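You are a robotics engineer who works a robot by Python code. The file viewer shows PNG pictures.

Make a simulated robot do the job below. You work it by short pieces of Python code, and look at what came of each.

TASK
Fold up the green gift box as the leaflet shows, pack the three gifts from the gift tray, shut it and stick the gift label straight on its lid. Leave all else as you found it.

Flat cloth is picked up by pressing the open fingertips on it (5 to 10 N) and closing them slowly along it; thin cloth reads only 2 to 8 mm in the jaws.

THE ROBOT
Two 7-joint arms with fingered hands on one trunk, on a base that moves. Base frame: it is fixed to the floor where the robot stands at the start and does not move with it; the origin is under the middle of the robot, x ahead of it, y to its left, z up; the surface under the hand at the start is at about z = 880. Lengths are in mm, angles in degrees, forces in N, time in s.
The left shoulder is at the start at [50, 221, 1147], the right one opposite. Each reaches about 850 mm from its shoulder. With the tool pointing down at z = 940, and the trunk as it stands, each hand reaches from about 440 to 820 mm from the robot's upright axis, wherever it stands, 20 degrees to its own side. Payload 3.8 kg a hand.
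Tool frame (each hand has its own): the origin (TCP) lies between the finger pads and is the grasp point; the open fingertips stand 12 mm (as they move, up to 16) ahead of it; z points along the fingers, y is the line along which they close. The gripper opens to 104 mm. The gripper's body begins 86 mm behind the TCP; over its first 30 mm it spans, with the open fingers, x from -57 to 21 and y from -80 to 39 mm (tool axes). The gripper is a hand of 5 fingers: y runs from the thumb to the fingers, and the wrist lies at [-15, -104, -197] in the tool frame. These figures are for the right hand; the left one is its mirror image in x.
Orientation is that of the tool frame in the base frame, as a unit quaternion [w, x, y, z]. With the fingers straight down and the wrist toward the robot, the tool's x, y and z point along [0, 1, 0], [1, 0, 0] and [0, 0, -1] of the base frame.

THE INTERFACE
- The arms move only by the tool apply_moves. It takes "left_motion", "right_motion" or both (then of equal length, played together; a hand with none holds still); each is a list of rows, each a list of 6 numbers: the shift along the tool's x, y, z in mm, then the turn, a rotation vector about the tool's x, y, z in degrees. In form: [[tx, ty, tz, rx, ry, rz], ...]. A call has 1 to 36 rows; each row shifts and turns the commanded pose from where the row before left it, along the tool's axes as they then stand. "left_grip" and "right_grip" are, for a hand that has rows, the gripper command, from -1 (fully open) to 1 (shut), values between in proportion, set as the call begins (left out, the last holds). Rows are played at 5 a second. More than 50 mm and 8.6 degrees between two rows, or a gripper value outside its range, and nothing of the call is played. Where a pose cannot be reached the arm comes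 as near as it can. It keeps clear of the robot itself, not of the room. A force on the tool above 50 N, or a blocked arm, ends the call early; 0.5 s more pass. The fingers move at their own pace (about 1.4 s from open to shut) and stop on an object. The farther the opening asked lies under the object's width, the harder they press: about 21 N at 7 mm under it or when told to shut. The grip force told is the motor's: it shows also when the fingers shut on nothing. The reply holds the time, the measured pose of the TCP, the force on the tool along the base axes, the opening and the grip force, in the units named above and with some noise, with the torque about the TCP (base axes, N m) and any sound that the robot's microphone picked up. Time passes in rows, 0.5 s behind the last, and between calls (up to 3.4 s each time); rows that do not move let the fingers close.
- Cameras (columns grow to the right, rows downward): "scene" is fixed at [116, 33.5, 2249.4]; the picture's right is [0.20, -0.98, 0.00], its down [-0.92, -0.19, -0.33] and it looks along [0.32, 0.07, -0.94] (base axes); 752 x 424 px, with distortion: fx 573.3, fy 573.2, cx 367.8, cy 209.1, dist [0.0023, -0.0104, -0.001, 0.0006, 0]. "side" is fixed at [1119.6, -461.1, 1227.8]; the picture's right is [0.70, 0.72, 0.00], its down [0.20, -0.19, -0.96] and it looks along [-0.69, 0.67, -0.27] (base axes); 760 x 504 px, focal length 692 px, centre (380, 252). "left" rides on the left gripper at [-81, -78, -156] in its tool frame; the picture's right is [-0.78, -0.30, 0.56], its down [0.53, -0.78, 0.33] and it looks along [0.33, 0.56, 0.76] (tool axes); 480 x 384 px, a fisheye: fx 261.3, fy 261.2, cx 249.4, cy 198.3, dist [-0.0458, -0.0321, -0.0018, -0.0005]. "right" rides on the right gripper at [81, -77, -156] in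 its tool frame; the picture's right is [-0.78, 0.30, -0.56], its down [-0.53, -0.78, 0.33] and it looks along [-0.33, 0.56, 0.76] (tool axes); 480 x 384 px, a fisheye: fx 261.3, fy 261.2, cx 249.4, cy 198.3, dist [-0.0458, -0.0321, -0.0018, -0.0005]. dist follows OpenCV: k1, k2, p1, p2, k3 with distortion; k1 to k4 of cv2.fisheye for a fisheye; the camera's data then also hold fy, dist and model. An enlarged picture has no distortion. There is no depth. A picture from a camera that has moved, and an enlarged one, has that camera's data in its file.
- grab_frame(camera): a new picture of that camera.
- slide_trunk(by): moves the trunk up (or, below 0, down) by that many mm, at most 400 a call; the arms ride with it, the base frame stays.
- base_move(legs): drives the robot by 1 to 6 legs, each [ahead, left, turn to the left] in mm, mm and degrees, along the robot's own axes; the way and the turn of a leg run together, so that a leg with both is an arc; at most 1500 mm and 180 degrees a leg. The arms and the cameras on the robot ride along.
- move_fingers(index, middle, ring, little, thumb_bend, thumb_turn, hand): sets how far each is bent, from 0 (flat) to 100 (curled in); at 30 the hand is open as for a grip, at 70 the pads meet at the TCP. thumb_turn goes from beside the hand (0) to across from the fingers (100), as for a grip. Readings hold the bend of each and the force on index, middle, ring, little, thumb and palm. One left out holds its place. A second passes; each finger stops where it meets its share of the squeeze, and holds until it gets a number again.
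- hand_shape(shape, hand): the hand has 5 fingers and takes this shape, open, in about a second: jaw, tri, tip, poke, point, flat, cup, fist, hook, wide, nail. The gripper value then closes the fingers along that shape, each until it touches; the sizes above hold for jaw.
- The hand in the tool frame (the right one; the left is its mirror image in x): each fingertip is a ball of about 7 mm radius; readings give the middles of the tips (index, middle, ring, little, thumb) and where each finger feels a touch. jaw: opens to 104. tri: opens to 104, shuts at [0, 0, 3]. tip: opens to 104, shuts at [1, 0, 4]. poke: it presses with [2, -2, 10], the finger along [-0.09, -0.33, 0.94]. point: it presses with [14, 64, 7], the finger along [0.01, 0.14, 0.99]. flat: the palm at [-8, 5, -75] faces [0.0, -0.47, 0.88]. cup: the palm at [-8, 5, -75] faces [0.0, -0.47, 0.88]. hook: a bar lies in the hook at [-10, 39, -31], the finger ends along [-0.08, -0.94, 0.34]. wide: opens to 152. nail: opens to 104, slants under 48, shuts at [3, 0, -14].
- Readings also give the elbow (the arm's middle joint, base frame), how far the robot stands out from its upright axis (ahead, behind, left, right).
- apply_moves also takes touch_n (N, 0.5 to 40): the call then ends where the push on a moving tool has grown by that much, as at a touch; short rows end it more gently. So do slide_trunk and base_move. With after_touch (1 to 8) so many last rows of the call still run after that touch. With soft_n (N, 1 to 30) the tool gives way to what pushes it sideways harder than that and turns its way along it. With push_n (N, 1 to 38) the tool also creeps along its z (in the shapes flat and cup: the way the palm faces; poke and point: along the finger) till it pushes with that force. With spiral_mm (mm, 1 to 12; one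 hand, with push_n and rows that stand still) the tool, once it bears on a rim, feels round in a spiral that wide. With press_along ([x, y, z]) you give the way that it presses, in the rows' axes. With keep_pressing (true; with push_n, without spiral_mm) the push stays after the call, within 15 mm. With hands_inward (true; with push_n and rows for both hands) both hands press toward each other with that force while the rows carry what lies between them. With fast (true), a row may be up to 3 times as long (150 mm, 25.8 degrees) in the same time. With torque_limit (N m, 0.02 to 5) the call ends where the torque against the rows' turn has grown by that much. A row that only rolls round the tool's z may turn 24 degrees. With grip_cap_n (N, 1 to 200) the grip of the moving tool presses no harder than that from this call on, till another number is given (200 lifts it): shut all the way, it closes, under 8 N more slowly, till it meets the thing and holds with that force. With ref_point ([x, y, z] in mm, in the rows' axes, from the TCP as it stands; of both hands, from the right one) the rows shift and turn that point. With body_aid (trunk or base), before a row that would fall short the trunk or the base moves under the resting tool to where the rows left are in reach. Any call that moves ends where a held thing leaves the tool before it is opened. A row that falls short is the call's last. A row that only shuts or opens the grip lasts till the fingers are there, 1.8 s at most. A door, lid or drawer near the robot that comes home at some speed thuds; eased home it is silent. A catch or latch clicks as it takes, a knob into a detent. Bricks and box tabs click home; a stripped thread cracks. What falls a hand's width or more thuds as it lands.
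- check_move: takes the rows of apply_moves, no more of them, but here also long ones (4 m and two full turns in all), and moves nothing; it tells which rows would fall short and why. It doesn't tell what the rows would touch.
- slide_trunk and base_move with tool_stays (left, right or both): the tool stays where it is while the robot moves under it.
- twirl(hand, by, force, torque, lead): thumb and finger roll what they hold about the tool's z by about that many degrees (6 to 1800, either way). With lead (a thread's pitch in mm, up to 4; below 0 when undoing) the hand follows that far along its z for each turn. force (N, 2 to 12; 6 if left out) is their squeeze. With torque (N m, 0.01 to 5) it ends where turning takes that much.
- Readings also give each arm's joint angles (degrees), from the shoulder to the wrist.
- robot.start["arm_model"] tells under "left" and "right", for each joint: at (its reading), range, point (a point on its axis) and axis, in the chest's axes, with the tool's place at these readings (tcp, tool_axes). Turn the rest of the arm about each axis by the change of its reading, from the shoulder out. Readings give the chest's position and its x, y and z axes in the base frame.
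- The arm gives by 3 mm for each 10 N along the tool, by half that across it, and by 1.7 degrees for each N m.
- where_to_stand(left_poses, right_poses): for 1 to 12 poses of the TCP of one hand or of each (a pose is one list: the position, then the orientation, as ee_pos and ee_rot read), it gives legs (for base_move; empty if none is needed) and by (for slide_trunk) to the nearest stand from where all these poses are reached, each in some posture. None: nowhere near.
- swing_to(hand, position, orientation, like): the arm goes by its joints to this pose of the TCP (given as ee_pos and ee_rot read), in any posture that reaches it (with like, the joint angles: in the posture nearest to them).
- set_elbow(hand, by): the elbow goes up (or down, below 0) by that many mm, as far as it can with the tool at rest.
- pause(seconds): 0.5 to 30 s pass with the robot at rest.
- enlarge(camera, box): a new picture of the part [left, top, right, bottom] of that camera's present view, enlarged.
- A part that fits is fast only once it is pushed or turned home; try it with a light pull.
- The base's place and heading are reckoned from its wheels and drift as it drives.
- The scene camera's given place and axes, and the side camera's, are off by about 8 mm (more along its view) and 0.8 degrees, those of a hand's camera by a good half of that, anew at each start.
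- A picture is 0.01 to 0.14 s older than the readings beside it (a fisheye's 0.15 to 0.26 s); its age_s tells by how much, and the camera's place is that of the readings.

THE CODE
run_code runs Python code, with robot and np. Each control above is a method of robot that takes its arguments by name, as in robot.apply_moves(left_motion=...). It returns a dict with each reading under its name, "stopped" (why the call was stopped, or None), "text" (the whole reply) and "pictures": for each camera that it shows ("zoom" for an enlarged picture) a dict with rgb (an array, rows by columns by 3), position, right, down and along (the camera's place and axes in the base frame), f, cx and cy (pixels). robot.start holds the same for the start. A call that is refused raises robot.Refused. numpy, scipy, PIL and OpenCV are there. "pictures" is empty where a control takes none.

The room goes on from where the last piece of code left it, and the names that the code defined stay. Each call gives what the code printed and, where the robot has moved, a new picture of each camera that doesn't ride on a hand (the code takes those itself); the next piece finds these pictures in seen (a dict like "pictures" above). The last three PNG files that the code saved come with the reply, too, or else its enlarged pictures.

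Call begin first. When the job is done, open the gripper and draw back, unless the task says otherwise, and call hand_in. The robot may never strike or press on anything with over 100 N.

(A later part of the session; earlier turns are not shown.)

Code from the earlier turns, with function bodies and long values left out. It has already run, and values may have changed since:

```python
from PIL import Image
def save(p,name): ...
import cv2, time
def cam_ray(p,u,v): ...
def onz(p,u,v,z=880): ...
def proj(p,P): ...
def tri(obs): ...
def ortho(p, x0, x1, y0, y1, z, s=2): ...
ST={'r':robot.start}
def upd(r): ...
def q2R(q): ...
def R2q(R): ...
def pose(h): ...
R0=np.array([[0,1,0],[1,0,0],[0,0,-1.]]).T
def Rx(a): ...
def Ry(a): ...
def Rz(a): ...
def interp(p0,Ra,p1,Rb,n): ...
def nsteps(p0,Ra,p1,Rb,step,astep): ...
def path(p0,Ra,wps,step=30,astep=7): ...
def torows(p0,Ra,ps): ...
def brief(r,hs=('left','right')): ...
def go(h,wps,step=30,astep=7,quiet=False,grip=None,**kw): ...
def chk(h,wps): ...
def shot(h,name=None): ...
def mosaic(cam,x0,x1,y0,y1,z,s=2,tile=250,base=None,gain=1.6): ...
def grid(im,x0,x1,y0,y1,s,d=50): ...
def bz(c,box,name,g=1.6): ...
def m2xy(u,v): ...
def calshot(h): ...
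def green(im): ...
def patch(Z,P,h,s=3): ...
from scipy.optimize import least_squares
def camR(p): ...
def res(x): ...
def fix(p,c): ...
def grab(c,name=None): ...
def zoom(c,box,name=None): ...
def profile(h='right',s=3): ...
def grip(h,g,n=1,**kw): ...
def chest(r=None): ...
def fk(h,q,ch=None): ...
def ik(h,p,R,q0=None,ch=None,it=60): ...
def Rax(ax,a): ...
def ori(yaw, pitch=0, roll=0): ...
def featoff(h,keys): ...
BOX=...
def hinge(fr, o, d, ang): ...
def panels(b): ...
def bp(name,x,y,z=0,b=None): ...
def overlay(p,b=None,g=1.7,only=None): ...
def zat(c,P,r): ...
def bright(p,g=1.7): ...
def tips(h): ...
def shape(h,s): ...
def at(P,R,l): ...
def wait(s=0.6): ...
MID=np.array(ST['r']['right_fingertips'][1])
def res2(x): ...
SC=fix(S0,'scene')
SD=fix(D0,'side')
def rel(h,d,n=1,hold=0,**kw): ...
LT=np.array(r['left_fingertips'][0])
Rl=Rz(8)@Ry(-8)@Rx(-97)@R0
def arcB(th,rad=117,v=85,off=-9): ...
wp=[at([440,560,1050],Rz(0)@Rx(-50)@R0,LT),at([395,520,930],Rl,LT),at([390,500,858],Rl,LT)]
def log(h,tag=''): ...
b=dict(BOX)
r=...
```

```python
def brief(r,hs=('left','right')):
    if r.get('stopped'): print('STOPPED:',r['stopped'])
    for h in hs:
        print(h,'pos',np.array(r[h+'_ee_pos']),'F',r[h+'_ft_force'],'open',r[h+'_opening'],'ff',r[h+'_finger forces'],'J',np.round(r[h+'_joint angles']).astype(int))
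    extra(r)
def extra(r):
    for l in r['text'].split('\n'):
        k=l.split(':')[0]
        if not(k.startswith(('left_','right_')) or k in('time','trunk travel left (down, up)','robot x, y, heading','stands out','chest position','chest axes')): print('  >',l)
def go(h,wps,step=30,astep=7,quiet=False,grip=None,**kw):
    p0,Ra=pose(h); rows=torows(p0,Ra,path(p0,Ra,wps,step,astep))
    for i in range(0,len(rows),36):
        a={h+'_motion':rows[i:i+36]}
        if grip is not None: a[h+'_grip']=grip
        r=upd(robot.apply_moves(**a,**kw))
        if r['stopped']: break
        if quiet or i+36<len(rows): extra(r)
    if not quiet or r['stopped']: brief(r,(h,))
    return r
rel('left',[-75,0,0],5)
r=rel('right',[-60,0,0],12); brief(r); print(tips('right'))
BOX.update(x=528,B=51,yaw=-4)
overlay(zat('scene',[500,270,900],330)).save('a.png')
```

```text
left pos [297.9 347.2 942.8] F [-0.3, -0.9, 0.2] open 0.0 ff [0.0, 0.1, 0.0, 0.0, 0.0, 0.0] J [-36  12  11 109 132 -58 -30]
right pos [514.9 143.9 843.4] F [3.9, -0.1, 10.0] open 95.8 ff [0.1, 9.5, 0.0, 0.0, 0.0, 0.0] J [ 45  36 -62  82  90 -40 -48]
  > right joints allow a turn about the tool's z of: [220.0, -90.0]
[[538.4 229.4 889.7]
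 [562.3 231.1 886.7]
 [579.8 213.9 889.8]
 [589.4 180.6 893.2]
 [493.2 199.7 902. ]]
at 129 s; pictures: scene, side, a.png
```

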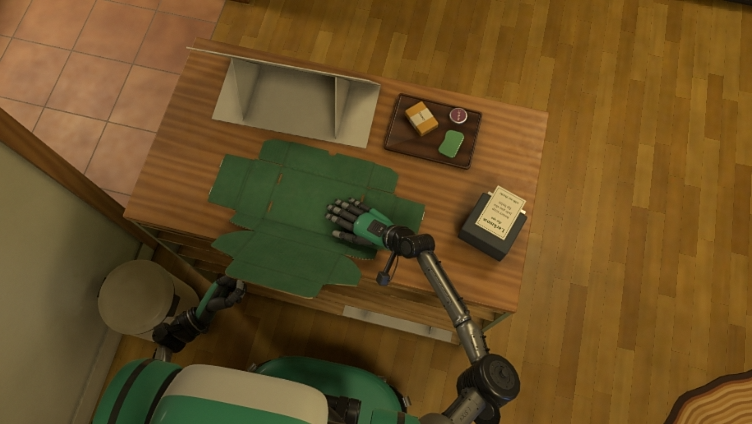

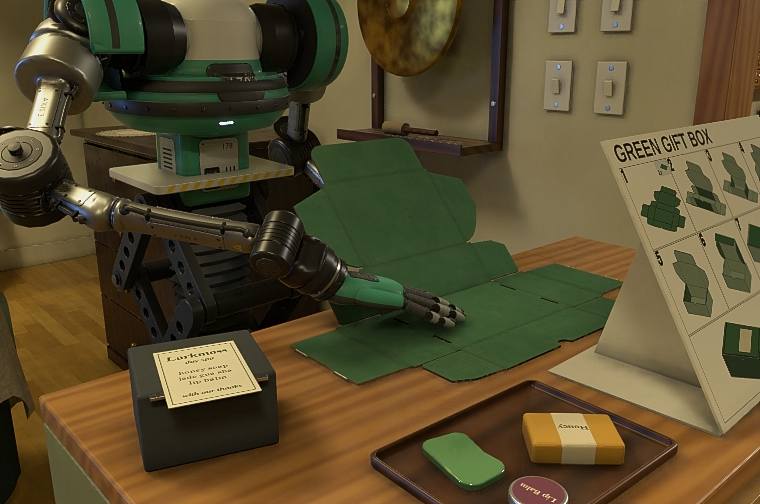

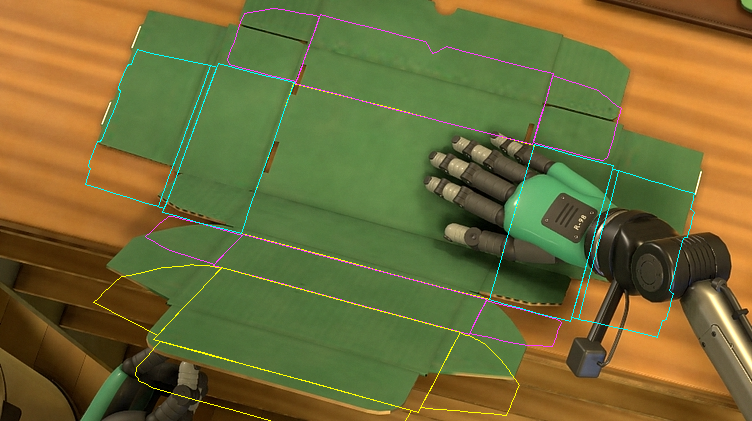

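```python
from scipy.ndimage import map_coordinates
CRE={'F':'F','B':'B','FL':'FL','FR':'FR','BL':'BL','BR':'BR','lid':'lid','T':'T','DL':'DL','DR':'DR','SL':'SL','SR':'SR','RL':'RL','RR':'RR'}
def samples(b,d=7):
    fr,pl=panels(b);S=[]
    for k,poly in pl.items():
        if k[0]=='M': continue
        n=len(poly)
        for i in range(n):
            A,Bq=np.array(poly[i],float),np.array(poly[(i+1)%n],float);L=np.linalg.norm(Bq-A)
            if k=='base': continue
            if A[0]==0 and Bq[0]==0:
                if abs(b[k])<30: continue
            elif k in('F','B') and abs(A[1])==113 and abs(Bq[1])==113: continue
            elif k=='B' and A[0]==73 and Bq[0]==73: continue
            elif k=='lid' or (k[0]=='S' and A[0]==74 and Bq[0]==74): continue
            if L<5: continue
            m=max(1,int(L/d))
            for j in range(m): S.append((k,A+(Bq-A)*(j+.5)/m,(Bq-A)/L))
    for s in(1,-1):
        for u in(39,-39):
            for du in(-8,0,8):
                for v in(107,111.4): S.append(('base',np.array([u+du,s*v]),np.array([1.,0])))
    return S
def inpoly(x,poly):
    c=np.zeros(len(x),bool);n=len(poly)
    for i in range(n):
        (x1,y1),(x2,y2)=poly[i],poly[(i+1)%n]
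        if y1!=y2: c^=((y1>x[:,1])!=(y2>x[:,1]))&(x[:,0]<(x2-x1)*(x[:,1]-y1)/(y2-y1)+x1)
    return c
def visible(P,names,cam,fr,pl):
    vis=np.ones(len(P),bool)
    for k in pl:
        R,t=fr[k];a=(P-t)@R;c=(cam-t)@R
        s=a[:,2]/(a[:,2]-c[2]+1e-9);x=a+(c-a)*s[:,None]
        vis&=~((s*np.linalg.norm(c-a,axis=1)>3)&(s<1)&(names!=k)&inpoly(x,pl[k]))
    return vis
def fit(pics,keys,b=None,ranges=(14,9,6,4,3),pts=(),verbose=True):
    b=dict(b or BOX);b0=dict(b)
    for rg in ranges:
        S=samples(b);names=np.array([s[0] for s in S]);L=np.array([s[1] for s in S]);T=np.array([s[2] for s in S])
        def world(b,L,cam):
            fr,_=panels(b);P=np.zeros((len(L),3))
            for k in set(names):
                R,t=fr[k];m=names==k;side=1.5*np.sign((cam-t)@R[:,2]);P[m]=t+L[m]@R[:,:2].T+side*R[:,2]
            return P
        data=[];fr,pl=panels(b)
        for p in pics:
            P=world(b,L,p['position']);uv=proj(p,P);tt=proj(p,world(b,L+T,p['position']))-uv
            sc=p['f']/np.linalg.norm(P-p['position'],axis=1);tl=np.linalg.norm(tt,axis=1);tt/=tl[:,None]+1e-9;nn=np.stack([-tt[:,1],tt[:,0]],1)
            H,W=p['rgb'].shape[:2]
            ok=visible(P,names,p['position'],fr,pl)&(uv[:,0]>5)&(uv[:,0]<W-5)&(uv[:,1]>5)&(uv[:,1]<H-5)&((P-p['position'])@p['along']>20)&(tl>0.25*sc)
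            im=cv2.GaussianBlur(p['rgb'].astype(np.float32),(0,0),0.8)
            ds=np.linspace(-rg,rg,41)
            q=uv[:,None,None]+(ds[None,:,None,None]*nn[:,None,None]+np.array([-2.5,0,2.5])[None,None,:,None]*tt[:,None,None])*sc[:,None,None,None]
            def smp(q): return np.stack([map_coordinates(im[...,c],[q[...,1],q[...,0]],order=1,mode='nearest') for c in range(3)],-1).mean(2)
            A=smp(q+1.3*nn[:,None,None]);Bq=smp(q-1.3*nn[:,None,None])
            isg=lambda X:np.clip(((X[...,1]-X[...,0])/(X[...,1]+X[...,0]+12)-0.02)/0.08,0,1)*np.clip((0.80-X[...,2]/(X[...,1]+1))/0.1,0,1)
            g=np.minimum(np.linalg.norm(np.log(A+8)-np.log(Bq+8),axis=-1),0.9)*np.maximum(isg(A),isg(Bq))*(1-0.4*(ds/rg)**2)
            j=g.argmax(1);ok&=g.max(1)>0.10
            data.append((p,ok,uv+nn*(ds[j]*sc)[:,None],nn,sc))
        def f(x):
            bb=dict(b);bb.update(zip(keys,x));out=[]
            for p,ok,tg,nn,sc in data: out.append((((proj(p,world(bb,L,p['position']))-tg)*nn).sum(1)/sc)[ok])
            for p,uv,nm,loc in pts:
                P=bp(nm,*loc,b=bb);out.append(4*(proj(p,P)-np.array(uv))*np.linalg.norm(P-p['position'])/p['f'])
            out.append(np.array([(bb[k]-b0[k])/12 for k in keys]));return np.concatenate(out)
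        s=least_squares(f,[b[k] for k in keys],loss='cauchy',f_scale=max(0.8,rg/5),max_nfev=25);b.update(zip(keys,s.x))
    if verbose: print({k:round(float(b[k]),1) for k in keys},'n',len(s.fun),'med',round(float(np.median(np.abs(s.fun))),2))
    return b
def views(r=330,c=None):
    c=c if c is not None else [BOX['x'],BOX['y'],950]
    return [zat('scene',c,r*1.15),zat('side',c,r)]
def show(V,name='a.png',ov=True):
    ims=[np.array(overlay(p) if ov else bright(p)) for p in V];W=max(i.shape[1] for i in ims)
    Image.fromarray(np.vstack([np.pad(i,((0,0),(0,W-i.shape[1]),(0,0))) for i in ims])).save(name)
BOX.update(x=566)
V=views();BOX=fit(V,['x','y','yaw','B','lid','F','SL','SR']);show(V)
```

```text
{'x': 567.4, 'y': 267.8, 'yaw': -4.1, 'B': 48.3, 'lid': -0.7, 'F': 0.8, 'SL': 0.2, 'SR': 0.5} n 687 med 0.3
at 129 s; pictures: a.png
```

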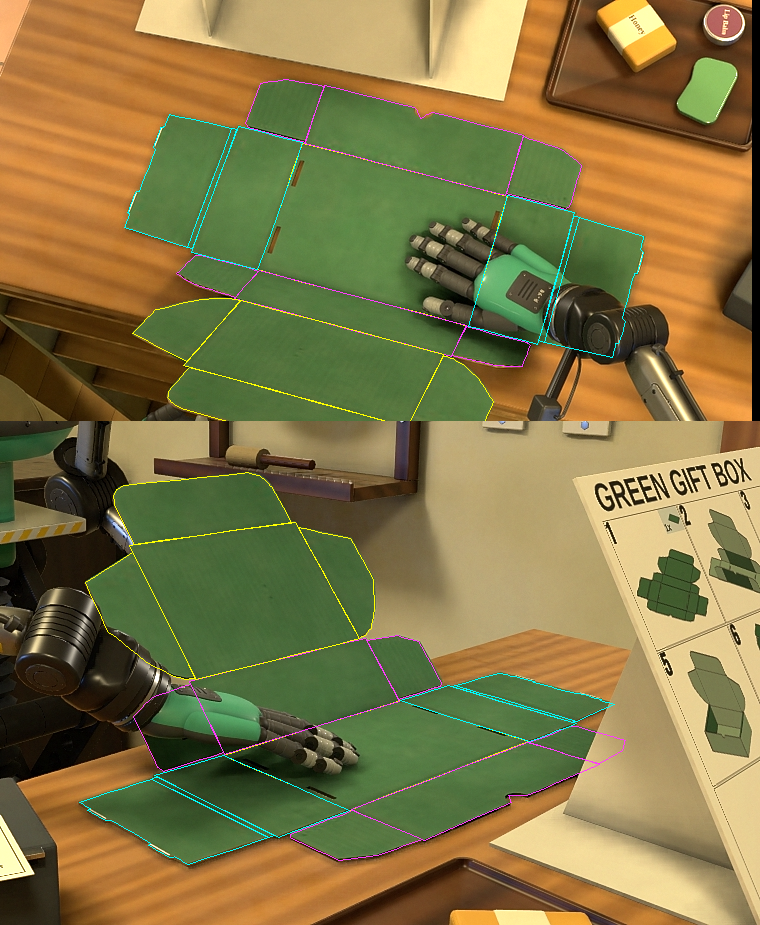

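```python
MCP=np.array([[11,33,-85],[-10,34,-84],[-29,27,-81],[-48,15,-80.]]);FL_=[(46,25,18),(50,27,18),(47,25,18),(38,21,16)]
def handsph(h,ft=None):
    ft=np.array(ft if ft is not None else ST['r'][h+'_fingertips'],float).copy();sg=1 if h=='right' else -1;ft[:,0]*=sg
    S=[]
    def cap(nm,a,b,r,n=None):
        a,b=np.array(a,float),np.array(b,float);n=n or max(2,int(np.linalg.norm(b-a)/r*1.3)+1)
        for p in np.linspace(a,b,n): S.append((nm,p,r))
    for i,nm in enumerate(('index','middle','ring','little')):
        m,t,(l1,l2,l3)=MCP[i],ft[i],FL_[i];d=np.linalg.norm(t-m)
        a=np.radians(np.arange(0,130,1.));z=l1+l2*np.exp(1j*a)+l3*np.exp(1.75j*a);j=np.abs(np.abs(z)-d).argmin()
        w=complex(t[1]-m[1],t[2]-m[2]);e=w/z[j]
        pts=[m]+[np.array([m[0]+(t[0]-m[0])*f,m[1]+(c*e).real,m[2]+(c*e).imag]) for c,f in((l1,.5),(l1+l2*np.exp(1j*a[j]),.8))]+[t]
        cap(nm+'1',pts[0],pts[1],9);cap(nm+'2',pts[1],pts[2],7.5);cap(nm+'3',pts[2],pts[3]-(pts[3]-pts[2])*.4,7);S.append((nm+'T',t,7))
    tb=np.array([2,-24,-100.]);t=ft[4];d=np.linalg.norm(t-tb);u=(t-tb)/d
    out=np.array([0,-1,0.]) if t[1]<15 and t[0]<15 else np.array([1,-0.6,0.2]);out=out-u*(out@u);out/=np.linalg.norm(out)
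    bow=np.sqrt(max(0,110**2-d*d))*0.36
    p1=tb+u*d*.42+out*bow;p2=tb+u*d*.82+out*bow*.7
    cap('thumb0',tb,p1,14);cap('thumb1',p1,p2,10);cap('thumb2',p2,t-(t-p2)*.4,8.5);S.append(('thumbT',t,8))
    for i in range(4): cap('palm',[MCP[i][0]*.6-6,-45,-122],MCP[i]+[0,-8,-4],14.5)
    cap('wrist',[-15,-62,-150],[-15,-90,-183],37,2);S.append(('wrist',np.array([-15,-104,-197.]),48))
    S.append(('cam',np.array([84,-82,-163.]),21));cap('cam',[20,-80,-172],[75,-84,-168],9)
    P=np.array([s[1] for s in S]);P[:,0]*=sg
    return np.array([s[0] for s in S]),P,np.array([s[2] for s in S],float)
def dpoly(a,poly):
    poly=np.array(poly,float);A=poly;Bq=np.roll(poly,-1,0);E=Bq-A
    t=np.clip(((a[:,None,:2]-A)*E).sum(-1)/(E*E).sum(-1),0,1)
    d=np.linalg.norm(a[:,None,:2]-A-t[...,None]*E,axis=-1).min(1);d[inpoly(a,poly)]=0
    return np.hypot(d,a[:,2])
OBST={}
def plate(nm,o,e1,e2,poly):
    e1=np.array(e1,float);e1/=np.linalg.norm(e1);e2=np.array(e2,float);e2/=np.linalg.norm(e2);OBST[nm]=((np.array([e1,e2,np.cross(e1,e2)]).T,np.array(o,float)),poly)
plate('table',[0,0,878.5],[1,0,0],[0,1,0],[(441,735),(396,-263),(945,-285),(985,705)])
plate('leaflet',[788,145,1146],[0,1,0],[146,0,-262],[(0,0),(460,0),(460,300),(0,300)])
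for y in(258,508): plate('gusset%d'%y,[0,y,0],[1,0,0],[0,0,1],[(752,883),(930,883),(822,1085)])
plate('disp',[0,0,968],[1,0,0],[0,1,0],[(520,-95),(625,-125),(590,-250),(480,-215)])
def clear(h,ps,b=None,ft=None,q=None,lim=12,skip=(),pr=True):
    p,R=ps;nm,P,r=handsph(h,ft);P=p+P@R.T
    if q is not None:
        pts=fk(h,q)[2];fa=np.linspace(pts[3],pts[5],10);P=np.vstack([P,fa]);nm=np.r_[nm,['elbow']+['forearm']*9];r=np.r_[r,[62]+[32]*9]
    fr,pl=panels(b or BOX);it={k:(fr[k],pl[k]) for k in pl};it.update(OBST);out=[]
    for k,((Rk,t),poly) in it.items():
        if k in skip: continue
        d=dpoly((P-t)@Rk,poly)-r-1.5;j=d.argmin()
        if d[j]<lim: out.append((k,str(nm[j]),round(float(d[j]))))
    if pr: print('  clear',h,out)
    return out
def B_(**k): b=dict(BOX);b.update(k);return b
for yaw,pt,P in((80,5,[615,175,890]),(85,0,[610,150,890]),(75,5,[615,150,890])):
    ps=at(P,ori(yaw,pt),MID);q,e,a,el=ik('right',*ps);print(yaw,q,round(e,1),el)
    for t in(100,120,130): clear('right',ps,B_(B=t),q=q,skip=('base','table','SR','RR','MR'))
```

```text
80 [ 58.   21.8 -52.   46.4  92.2 -67.8 -74.8] 0.0 [ 263.1 -111.2 1109.3]
  clear right [('F', 'ringT', 7)]
  clear right [('F', 'ringT', 7)]
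  clear right [('F', 'ringT', 7)]
85 [ 63.1  20.9 -55.3  40.2  91.9 -73.5 -79.9] 0.0 [ 275.7 -105.7 1129.1]
  clear right [('F', 'ringT', 9), ('FR', 'ringT', 8)]
  clear right [('F', 'ringT', 9), ('FR', 'ringT', 8)]
  clear right [('F', 'ringT', 9), ('FR', 'ringT', 8)]
75 [ 54.4  28.1 -51.7  55.4  91.9 -64.6 -68.3] 0.0 [ 244.8 -141.4 1101.6]
  clear right [('F', 'ringT', 11), ('FR', 'ringT', 7)]
  clear right [('F', 'ringT', 11), ('FR', 'ringT', 7)]
  clear right [('F', 'ringT', 11), ('FR', 'ringT', 7)]
at 129 s; pictures: none, as the robot has not moved
```

```python
def press(h,F,maxn=14,d=1.5):
    for i in range(maxn):
        r=rel(h,[0,0,-d],1,2)
        if r[h+'_ft_force'][2]>F or r['stopped']: break
    print('press',h,r[h+'_ft_force'],r[h+'_finger forces'],tips(h)[:,2],r['stopped'] or '');return r
Rh=ori(75,8)
rel('right',[0,0,25],3)
ps=at([608,178,900],Rh,MID)
for t in(120,130): clear('right',at([608,178,887],Rh,MID),B_(B=t),skip=('base','table','SR','RR','MR'))
go('right',[at([608,178,912],Rh,MID)],step=15,quiet=True);go('right',[at([608,178,892],Rh,MID)],step=5,quiet=True)
press('right',11)
Rl=Rz(0)@Ry(5)@Rx(-90)@R0
q=None
for t in(30,60,90,110,128):
    ps=at(arcB(t,110,-55),Rl,LT);q,e,a,el=ik('left',*ps,q);print(t,q,round(e,1),el);clear('left',ps,B_(B=max(t,48)),q=q)
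```

```text
clear right [('F', 'ringT', 6), ('FR', 'littleT', 7)]
  clear right [('F', 'ringT', 6), ('FR', 'littleT', 7), ('BR', 'thumb1', 8), ('DR', 'palm', 11)]
  > right joints allow a turn about the tool's z of: [190.0, -30.0]
  > right joints allow a turn about the tool's z of: [180.0, -30.0]
press right [-0.1, 0.2, 9.3] [0.2, 9.8, 0.1, 0.1, 0.0, 0.0] [889.  887.4 889.2 893.8 903.9] 
30 [-27.5  14.2  -7.6 113.4 103.8 -40.6  -5.7] 0.0 [-95.1 487.2 992.4]
  clear left []
60 [-20.7  17.9  -9.4 117.   96.8 -36.9   8.6] 0.0 [-61.9 504.5 984.8]
  clear left [('lid', 'indexT', 2)]
90 [ -9.4  18.7 -11.9 111.8  92.8 -36.4  17.4] 0.0 [ -7.5 507.2 974.4]
  clear left [('lid', 'indexT', 2)]
110 [ -1.9  16.8 -12.9 104.2  93.  -37.7  17.2] 0.0 [ 28.5 497.  970. ]
  clear left [('lid', 'indexT', 2)]
128 [  3.8  13.8 -12.9  95.5  94.8 -39.6  13.1] 0.0 [ 56.9 482.4 968.4]
  clear left [('B', 'little1', 11), ('lid', 'indexT', 1)]
at 145 s; pictures: scene, side
```

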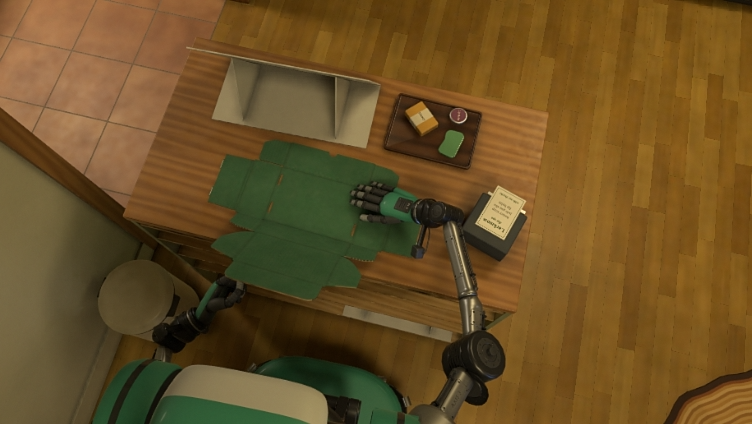

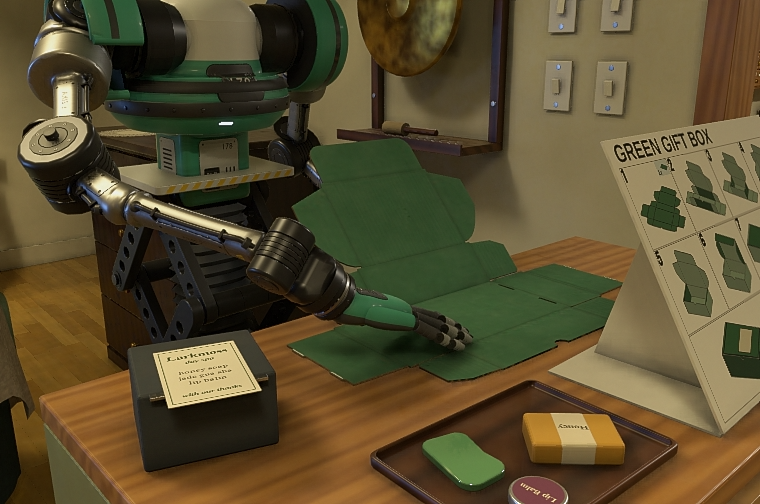

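```python
V=views();BOX=fit(V,['x','y','yaw','B','lid'])
LT=np.array(ST['r']['left_fingertips'][0])
go('left',[at(arcB(30,110,70),Rl,LT),at(arcB(33,110,-55),Rl,LT)],step=15,quiet=True)
go('left',[at(arcB(t,110,-55),Rl,LT) for t in range(40,101,10)],step=8,quiet=True);log('left',100)
go('left',[at(arcB(t,110,-55),Rl,LT) for t in (108,115)],step=6,quiet=True);log('left',115)
BOX['B']=115
V=views();BOX=fit(V,['x','y','yaw','B','lid','pitch','roll']);show(V)
```

```text
{'x': 565.0, 'y': 266.2, 'yaw': -4.5, 'B': 48.0, 'lid': -0.6} n 649 med 0.31
  > left joints allow a turn about the tool's z of: [170.0, -10.0]
  > left joints allow a turn about the tool's z of: [170.0, 0.0]
100 [494.8 214.7 992.4] F [-0.6, -1.1, 0.3] ff [1.6, 0.1, 0.0, 0.0, 0.0, 0.0] | other F [0.0, 0.4, 11.2] 
  > left joints allow a turn about the tool's z of: [120.0, -180.0]
115 [522.9 213.3 985.4] F [-1.0, -0.3, 1.1] ff [1.6, 0.0, 0.0, 0.0, 0.0, 0.0] | other F [-0.2, 0.4, 11.1] 
{'x': 565.0, 'y': 266.0, 'yaw': -4.5, 'B': 113.7, 'lid': 3.0, 'pitch': 0.3, 'roll': 0.1} n 627 med 0.45
at 155 s; pictures: scene, side, a.png
```

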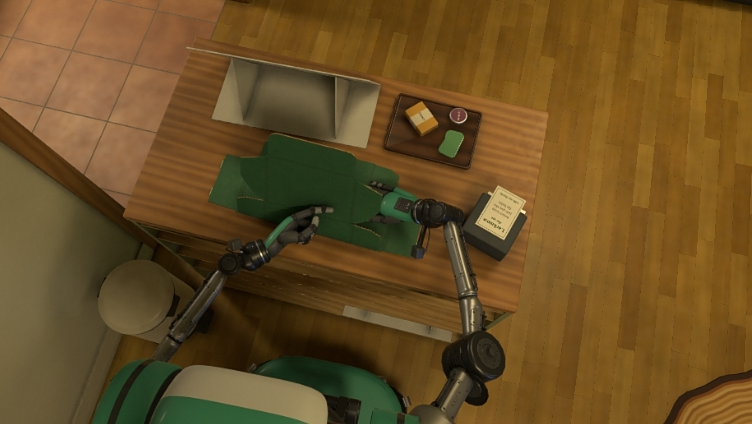

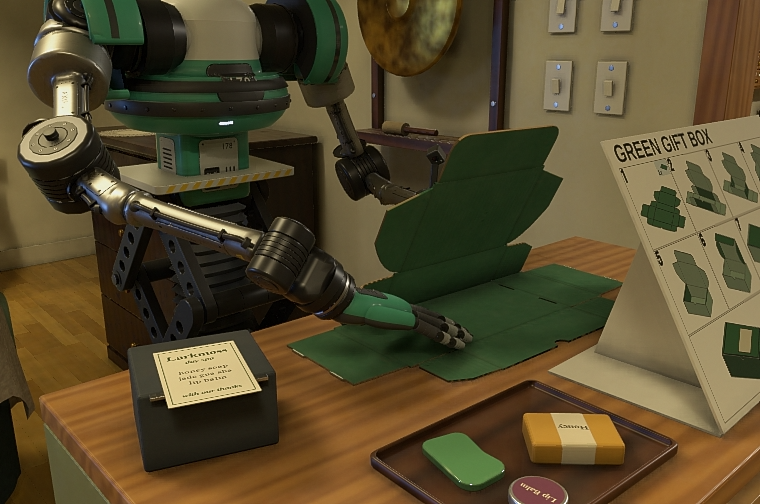

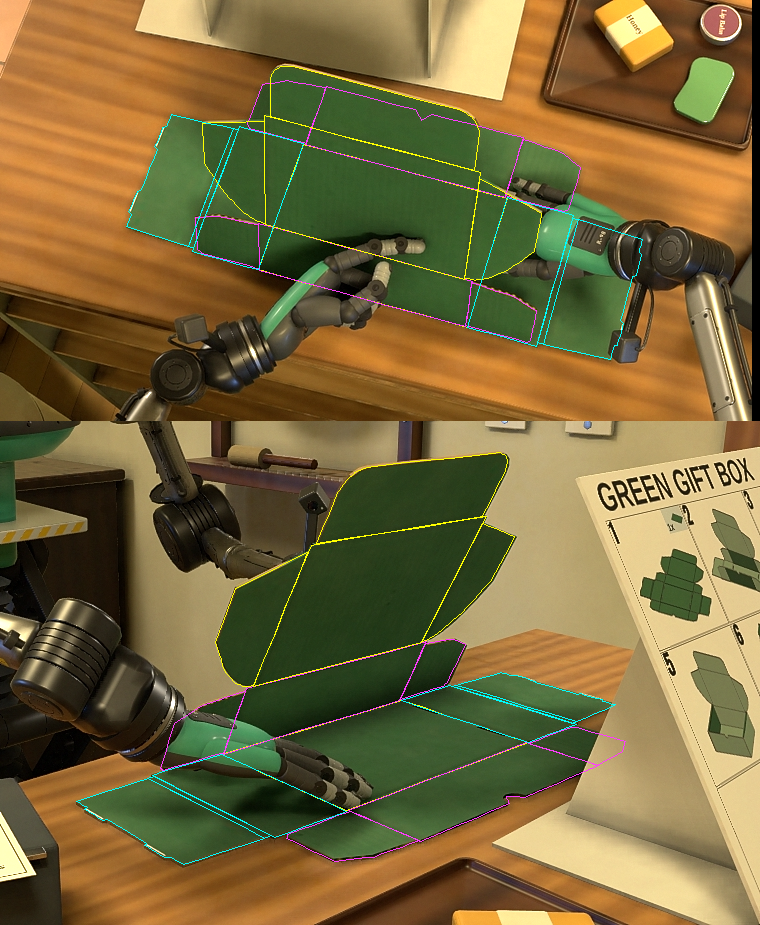

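```python
def overB(t):
    go('left',[at(arcB(x,110,-55),Rl,LT) for x in np.linspace(110,t,3)],step=6,quiet=True);log('left',t)
    go('left',[at(arcB(x,110,-55),Rl,LT) for x in (110,95,80,68)],step=8,quiet=True);log('left')
def extra(r):
    for l in r['text'].split('\n'):
        k=l.split(':')[0]
        if 'joints allow' in l: continue
        if not(k.startswith(('left_','right_')) or k in('time','trunk travel left (down, up)','robot x, y, heading','stands out','chest position','chest axes')): print('  >',l)
overB(124.5)
BOX['B']=87;BOX['lid']=0;BOX['pitch']=BOX['roll']=0
V=views();BOX=fit(V,['x','y','yaw','B','lid'])
wait(15)
V=views();BOX=fit(V,['x','y','yaw','B','lid'])
show(V)
```

```text
124.5 [541.8 214.3 977.8] F [-1.3, 0.7, -0.1] ff [1.5, 0.0, 0.0, 0.0, 0.1, 0.0] | other F [1.0, 1.1, 10.7] 
 [438.  219.3 979.2] F [-0.9, 0.7, 0.0] ff [0.0, 0.0, 0.1, 0.1, 0.0, 0.0] | other F [-0.6, 1.5, 11.8] 
{'x': 565.1, 'y': 265.9, 'yaw': -4.5, 'B': 88.8, 'lid': 1.7} n 669 med 0.44
{'x': 565.1, 'y': 265.9, 'yaw': -4.5, 'B': 88.7, 'lid': 1.8} n 661 med 0.42
at 177 s; pictures: scene, side, a.png
```

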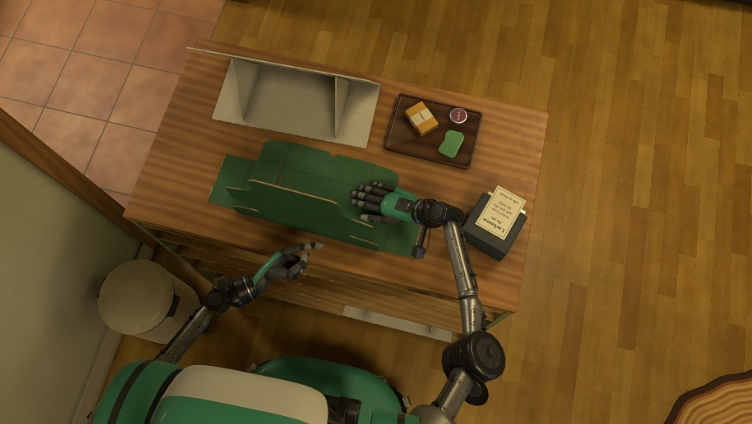

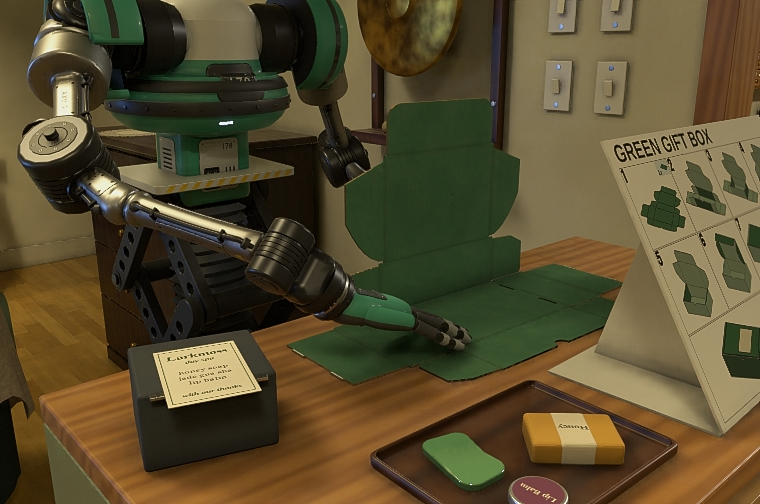

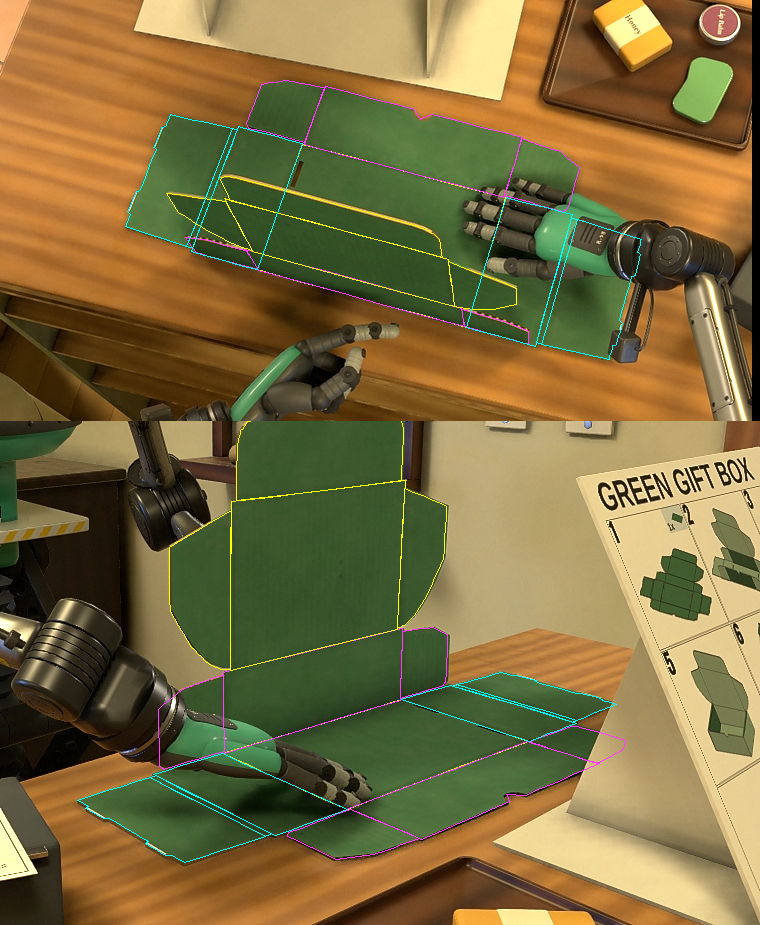

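```python
rel('right',[0,0,30],6)
go('right',[at([560,60,1020],ori(70,5),MID),([480,-120,1120],ori(40))],step=20,quiet=True)
shape('right','jaw');grip('right',-1)
go('left',[([350,330,1050],Rx(-70)@R0),([370,400,1150],Rx(-20)@R0)],step=25,quiet=True)
shape('left','jaw');grip('left',-1)
r=upd(robot.slide_trunk(by=100));brief(r);print(r['chest position'])
V=views(380);BOX=fit(V,['x','y','yaw','B','lid'])
G=bp('T',46,0);print(G)
q=None
for P,yw in((G+[0,0,70],-4.5),(G,-4.5),([390,260,G[2]],-4.5),([410,310,G[2]],-45),([465,330,G[2]],-90),([500,320,G[2]],-115)):
    q,e,a,el=ik('left',np.array(P),ori(yw),q);print(q,round(e,1),el)
q=None
for P,yw in(([465,330,G[2]],90),([520,310,G[2]],45),([560,250,G[2]],0)):
    q,e,a,el=ik('right',np.array(P),ori(yw),q);print(q,round(e,1),el)
```

```text
left pos [ 370.6  399.1 1248.1] F [-0.4, 0.5, 0.3] open 103.7 ff [0.0, 0.0, 0.0, 0.1, 0.1, 0.0] J [-10  89  27 140  83 -64  60]
right pos [ 477.9 -120.5 1218.8] F [0.4, 0.2, 0.0] open 101.1 ff [0.0, 0.1, 0.1, 0.0, 0.1, 0.0] J [ 48  68 -28 101  90 -78 -16]
[-29.7, 197.3, 1352.4]
{'x': 564.9, 'y': 265.2, 'yaw': -4.6, 'B': 88.5, 'lid': 1.7} n 755 med 0.41
[ 488.8  271.4 1145.1]
[-50.3 145.5  56.1 111.3  79.9 -56.6  75.3] 0.0 [ 217.6  563.2 1501.6]
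[-58.3 146.   53.4 112.3  68.  -53.5  83.6] 2.7 [ 237.7  561.3 1471. ]
[-51.9 144.5  52.6 132.   63.3 -60.4  99.4] 0.0 [ 220.2  568.4 1492.6]
[-42.5 130.2  35.8 125.7  89.9 -27.5  25.4] 0.0 [ 165.5  629.6 1484.6]
[-63.6 134.3  53.   93.2 143.8 -52.9 -68.4] 0.0 [ 217.   610.4 1433.8]
[-65.  146.   51.9  69.1 156.7 -73.5 -97.7] 52.7 [ 250.1  561.7 1442.8]
[ 73.2   7.9 -67.6  73.5  86.4 -71.4 -31.5] 0.0 [ 292.9  -37.5 1277.3]
[ 77.6  12.1 -75.4  80.4  62.3 -64.8  22.4] 0.0 [ 295.5  -57.9 1296.1]
[ 83.9  11.6 -83.5  79.2  48.7 -79.5  68.9] 0.0 [ 299.9  -54.6 1323.6]
at 192 s; pictures: scene, side, 424_zoom.png, 425_zoom.png
```

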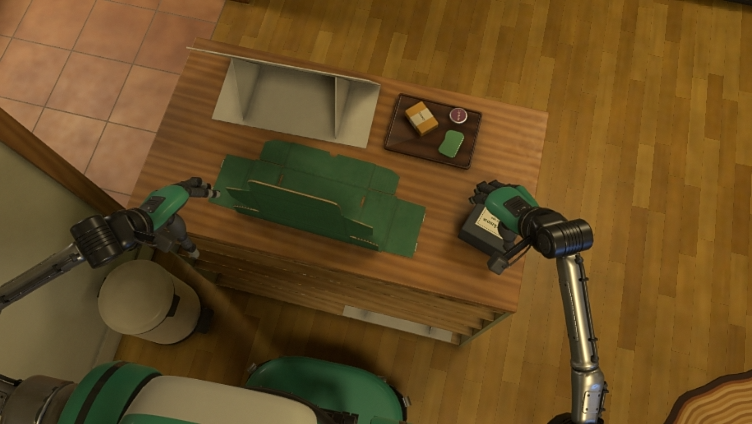

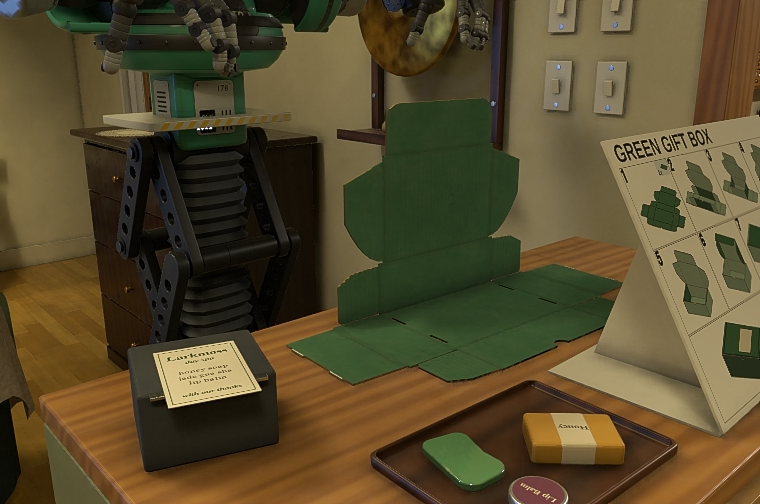

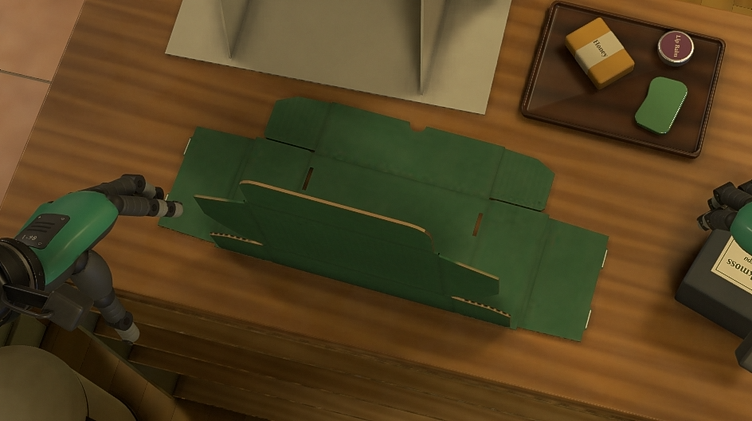

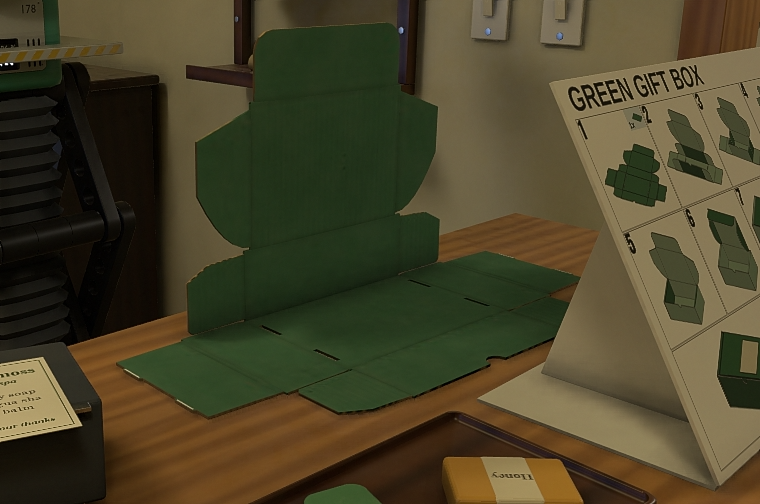

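```python
def nopic(): Image.new('RGB',(8,8)).save('n.png')
go('left',[([430,380,1225],ori(-5))],step=20)
r=upd(robot.set_elbow(hand='left',by=-90));brief(r,('left',));print(r['left_elbow'])
go('left',[(G+[0,0,60],ori(-4.6))],step=20)
def poseG(cx,cy,yw,hy): 
    b=B_(x=cx,y=cy,yaw=yw);return (bp('T',46,0,b=b),ori(hy))
chk('left',[(G,ori(-4.6)),poseG(465,255,-4.6,-4.6),poseG(458,255,-45,-45),poseG(458,255,-90,-90)])
bright(grab('left'),1.3).save('a.png')
```

```text
left pos [ 427.9  381.6 1224.4] F [0.0, 0.0, -0.3] open 103.7 ff [0.0, 0.1, 0.0, 0.0, 0.1, 0.1] J [-25 127  33 129  83 -51  66]
left pos [ 428.2  381.7 1224.5] F [-0.4, 0.9, 0.2] open 103.7 ff [0.0, 0.0, 0.0, 0.0, 0.0, 0.0] J [-54 114  65 129  74 -68  62]
[135.8, 673.2, 1425.9]
left pos [ 490.   271.  1206.9] F [0.5, -0.4, 0.6] open 103.7 ff [0.0, 0.0, 0.0, 0.0, 0.0, 0.1] J [-54 144  59 111  77 -59  76]
every row is in reach
left fingertips at the last pose, as now bent (base frame): [[451.0, 273.0, 1142.0], [468.0, 272.0, 1141.0], [485.0, 272.0, 1144.0], [500.0, 276.0, 1163.0], [457.0, 390.0, 1143.0]]
at 197 s; pictures: scene, side, a.png
```

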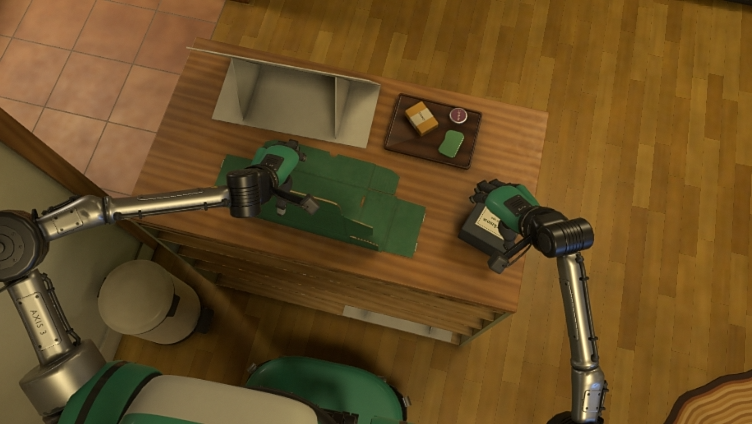

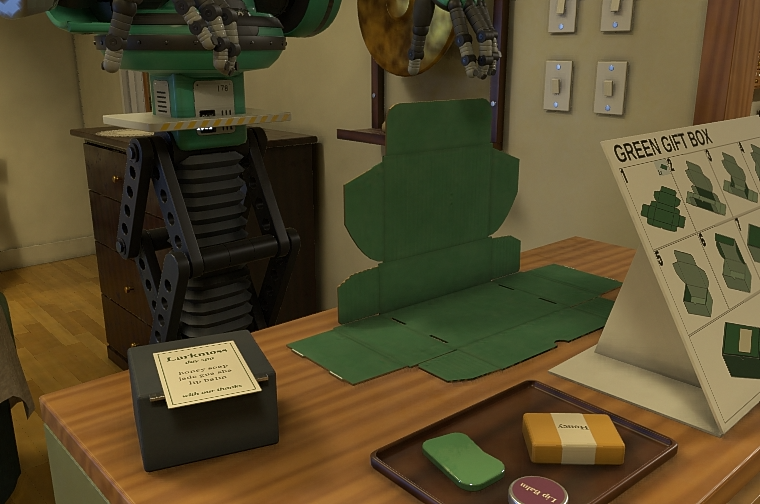

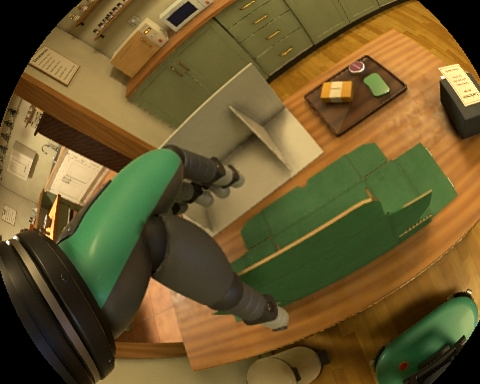

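```python
go('left',[([490,380,1260],ori(-5)),([520,500,1260],ori(-5))],step=30,quiet=True)
q,e,a,el=ik('left',np.array([520,500,1250.]),ori(-5),q0=[70,50,-30,100,60,-90,30]);print(q,e,el)
r=upd(robot.swing_to(hand='left',position=[520,500,1250],orientation=R2q(ori(-5)),like=[float(x) for x in q]));brief(r,('left',))
go('left',[([500,380,1230],ori(-4.6)),(G+[0,0,60],ori(-4.6))],step=20)
grip('left',0.2)
go('left',[(G,ori(-4.6))],step=8)
chk('left',[poseG(465,255,-4.6,-4.6),poseG(458,255,-45,-45),poseG(458,255,-90,-90)])
r=grip('left',1,grip_cap_n=8);brief(r,('left',));print(r['left_finger_force'])
```

```text
[ 69.6  65.1 -49.3 103.7  68.7 -80.4  27.7] 2.5421149729252077e-13 [ 152.5  673.  1320.3]
left pos [ 520.6  499.7 1249.8] F [0.1, 0.2, 1.1] open 103.7 ff [0.1, 0.0, 0.1, 0.1, 0.0, 0.0] J [ 67  64 -46 104  68 -81  27]
left pos [ 487.9  271.8 1206.4] F [0.1, -0.4, 0.3] open 103.7 ff [0.1, 0.0, 0.1, 0.0, 0.1, 0.1] J [ 71  36 -60 112  48 -94  58]
left pos [ 490.5  271.  1143.3] F [-0.3, 0.2, -0.7] open 40.7 ff [0.0, 0.0, 0.0, 0.1, 0.0, 0.0] J [ 65  38 -64 112  42 -87  59]
every row is in reach
left fingertips at the last pose, as now bent (base frame): [[452.0, 304.0, 1141.0], [469.0, 304.0, 1141.0], [485.0, 303.0, 1145.0], [501.0, 301.0, 1157.0], [458.0, 361.0, 1142.0]]
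left pos [ 490.4  270.9 1143.3] F [0.1, -0.6, 0.2] open 0.1 ff [5.0, 0.9, 1.4, 0.0, 7.4, 0.0] J [ 65  38 -64 112  42 -87  59]
8.1
at 213 s; pictures: scene, side
```

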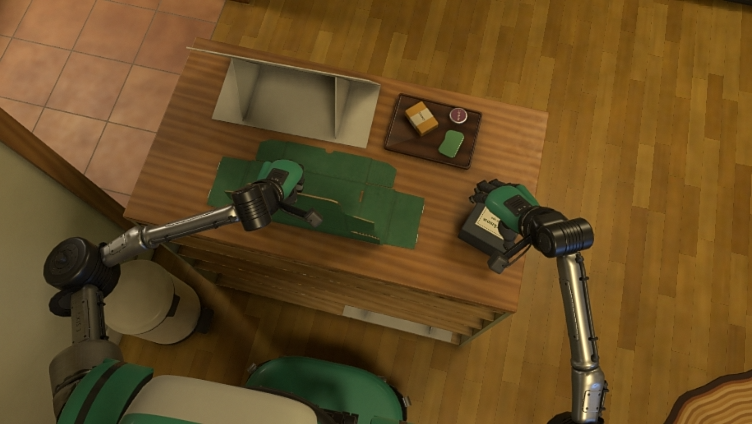

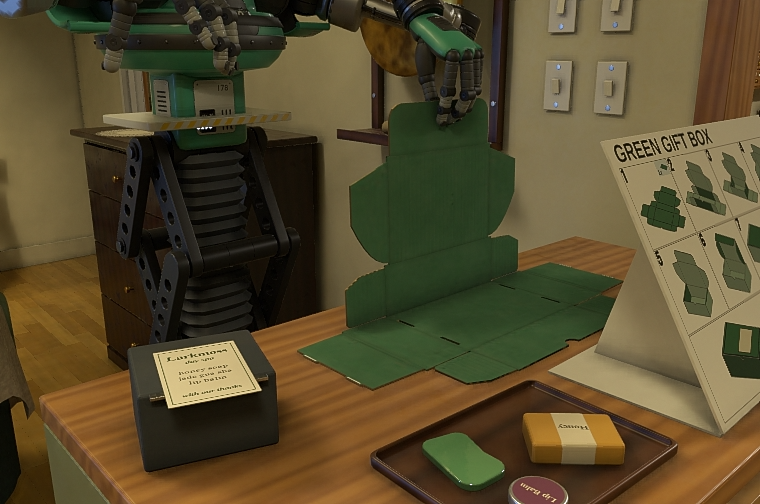

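```python
BOX['yaw']=1
V=views(380);BOX=fit(V,['x','y','yaw','B','lid','T'])
def carry(h,cx,cy,yw,dz=0,ref=None):
    b,(p,R)=ref; D=Rz(yw-b['yaw']); c=np.array([b['x'],b['y'],0])
    return (np.array([cx,cy,dz])+D@(p-c),D@R)
REF=(dict(BOX),pose('left'))
go('left',[carry('left',BOX['x'],BOX['y'],BOX['yaw'],5,REF),carry('left',470,255,0,5,REF)],step=6)
go('left',[carry('left',460,255,a,5,REF) for a in(-10,-20,-30,-40,-45)],step=6,astep=2)
BOX.update(x=462,y=255,yaw=-45)
V=views(400);BOX=fit(V,['x','y','yaw','B','lid','T','pitch','z'],ranges=(22,14,9,6,4,3));show(V)
```

```text
{'x': 571.9, 'y': 269.6, 'yaw': -1.2, 'B': 86.8, 'lid': 1.8, 'T': -0.6} n 659 med 0.45
left pos [ 387.6  254.6 1146.6] F [0.0, 0.2, -0.3] open 0.1 ff [5.5, 0.7, 1.0, 0.0, 7.4, 0.0] J [ 62  40 -66 132  40 -99  73]
left pos [ 403.5  311.3 1150.2] F [0.2, 0.7, -0.6] open 0.1 ff [5.8, 1.1, 0.3, 0.0, 7.2, 0.1] J [ 58  62 -56 127  73 -65  12]
{'x': 467.2, 'y': 249.0, 'yaw': -45.3, 'B': 79.8, 'lid': 7.2, 'T': -2.1, 'pitch': 1.9, 'z': 886.0} n 688 med 0.34
at 223 s; pictures: scene, side, a.png
```

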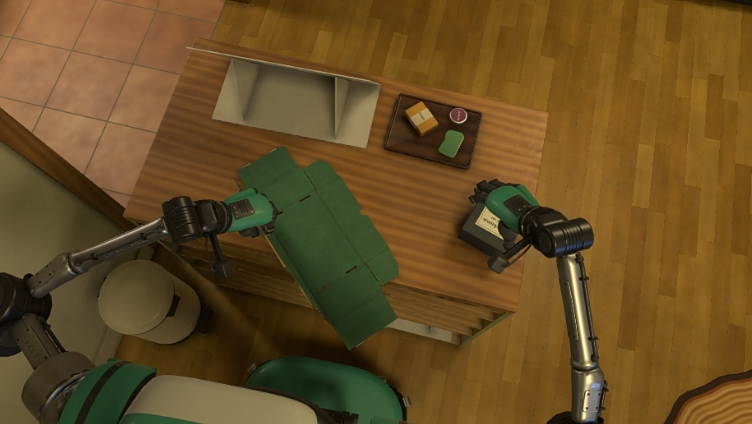

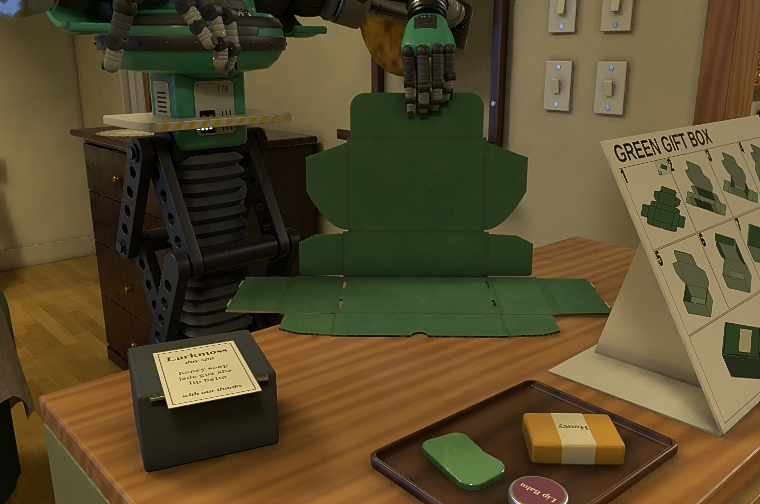

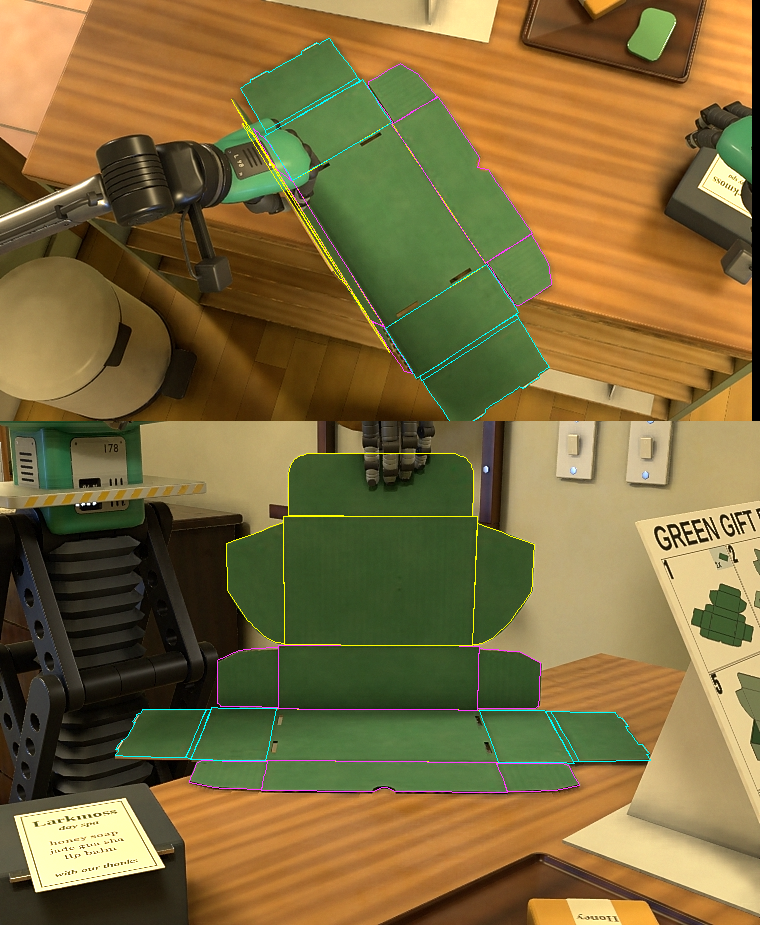

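```python
def ony(p,u,v,y):
    o,d=cam_ray(p,u,v); return o+d*(y-o[1])/d[1]
print('knee',ony(SD,299,240,197+120),ony(SD,190,262,197-120))
print('leaflet base',onz(SC,366,148,883),onz(SC,212,119,883),'table edge',onz(SC,124,215),onz(SC,516,312))
chk('left',[carry('left',448,255,a,5,REF) for a in(-60,-75,-90,-105,-115,-125)])
go('left',[carry('left',448,255,a,5,REF) for a in(-50,-60,-70,-80,-90)],step=6,astep=2)
BOX.update(x=450,y=248,yaw=-90)
V=views(400);BOX=fit(V,['x','y','yaw','B','lid','T','pitch','z'],ranges=(22,14,9,6,4,3));show(V)
```

```text
knee [ 98.3 317.  884.4] [116.5  77.  895.5]
leaflet base [742.  173.7 883. ] [745.  592.4 883. ] table edge [442.9 734.4 880. ] [ 394.6 -258.9  880. ]
every row is in reach
left fingertips at the last pose, as now bent (base frame): [[486.0, 324.0, 1142.0], [500.0, 313.0, 1145.0], [512.0, 303.0, 1149.0], [526.0, 295.0, 1160.0], [500.0, 331.0, 1144.0]]
left pos [ 446.1  335.5 1148.5] F [0.7, -0.3, -0.9] open 0.1 ff [5.1, 1.7, 0.3, 0.0, 6.9, 0.0] J [ 62  49 -55  97 103 -81 -52]
{'x': 452.3, 'y': 249.0, 'yaw': -88.3, 'B': 85.5, 'lid': -0.4, 'T': 1.2, 'pitch': 1.7, 'z': 885.3} n 748 med 0.44
at 228 s; pictures: scene, side, a.png
```

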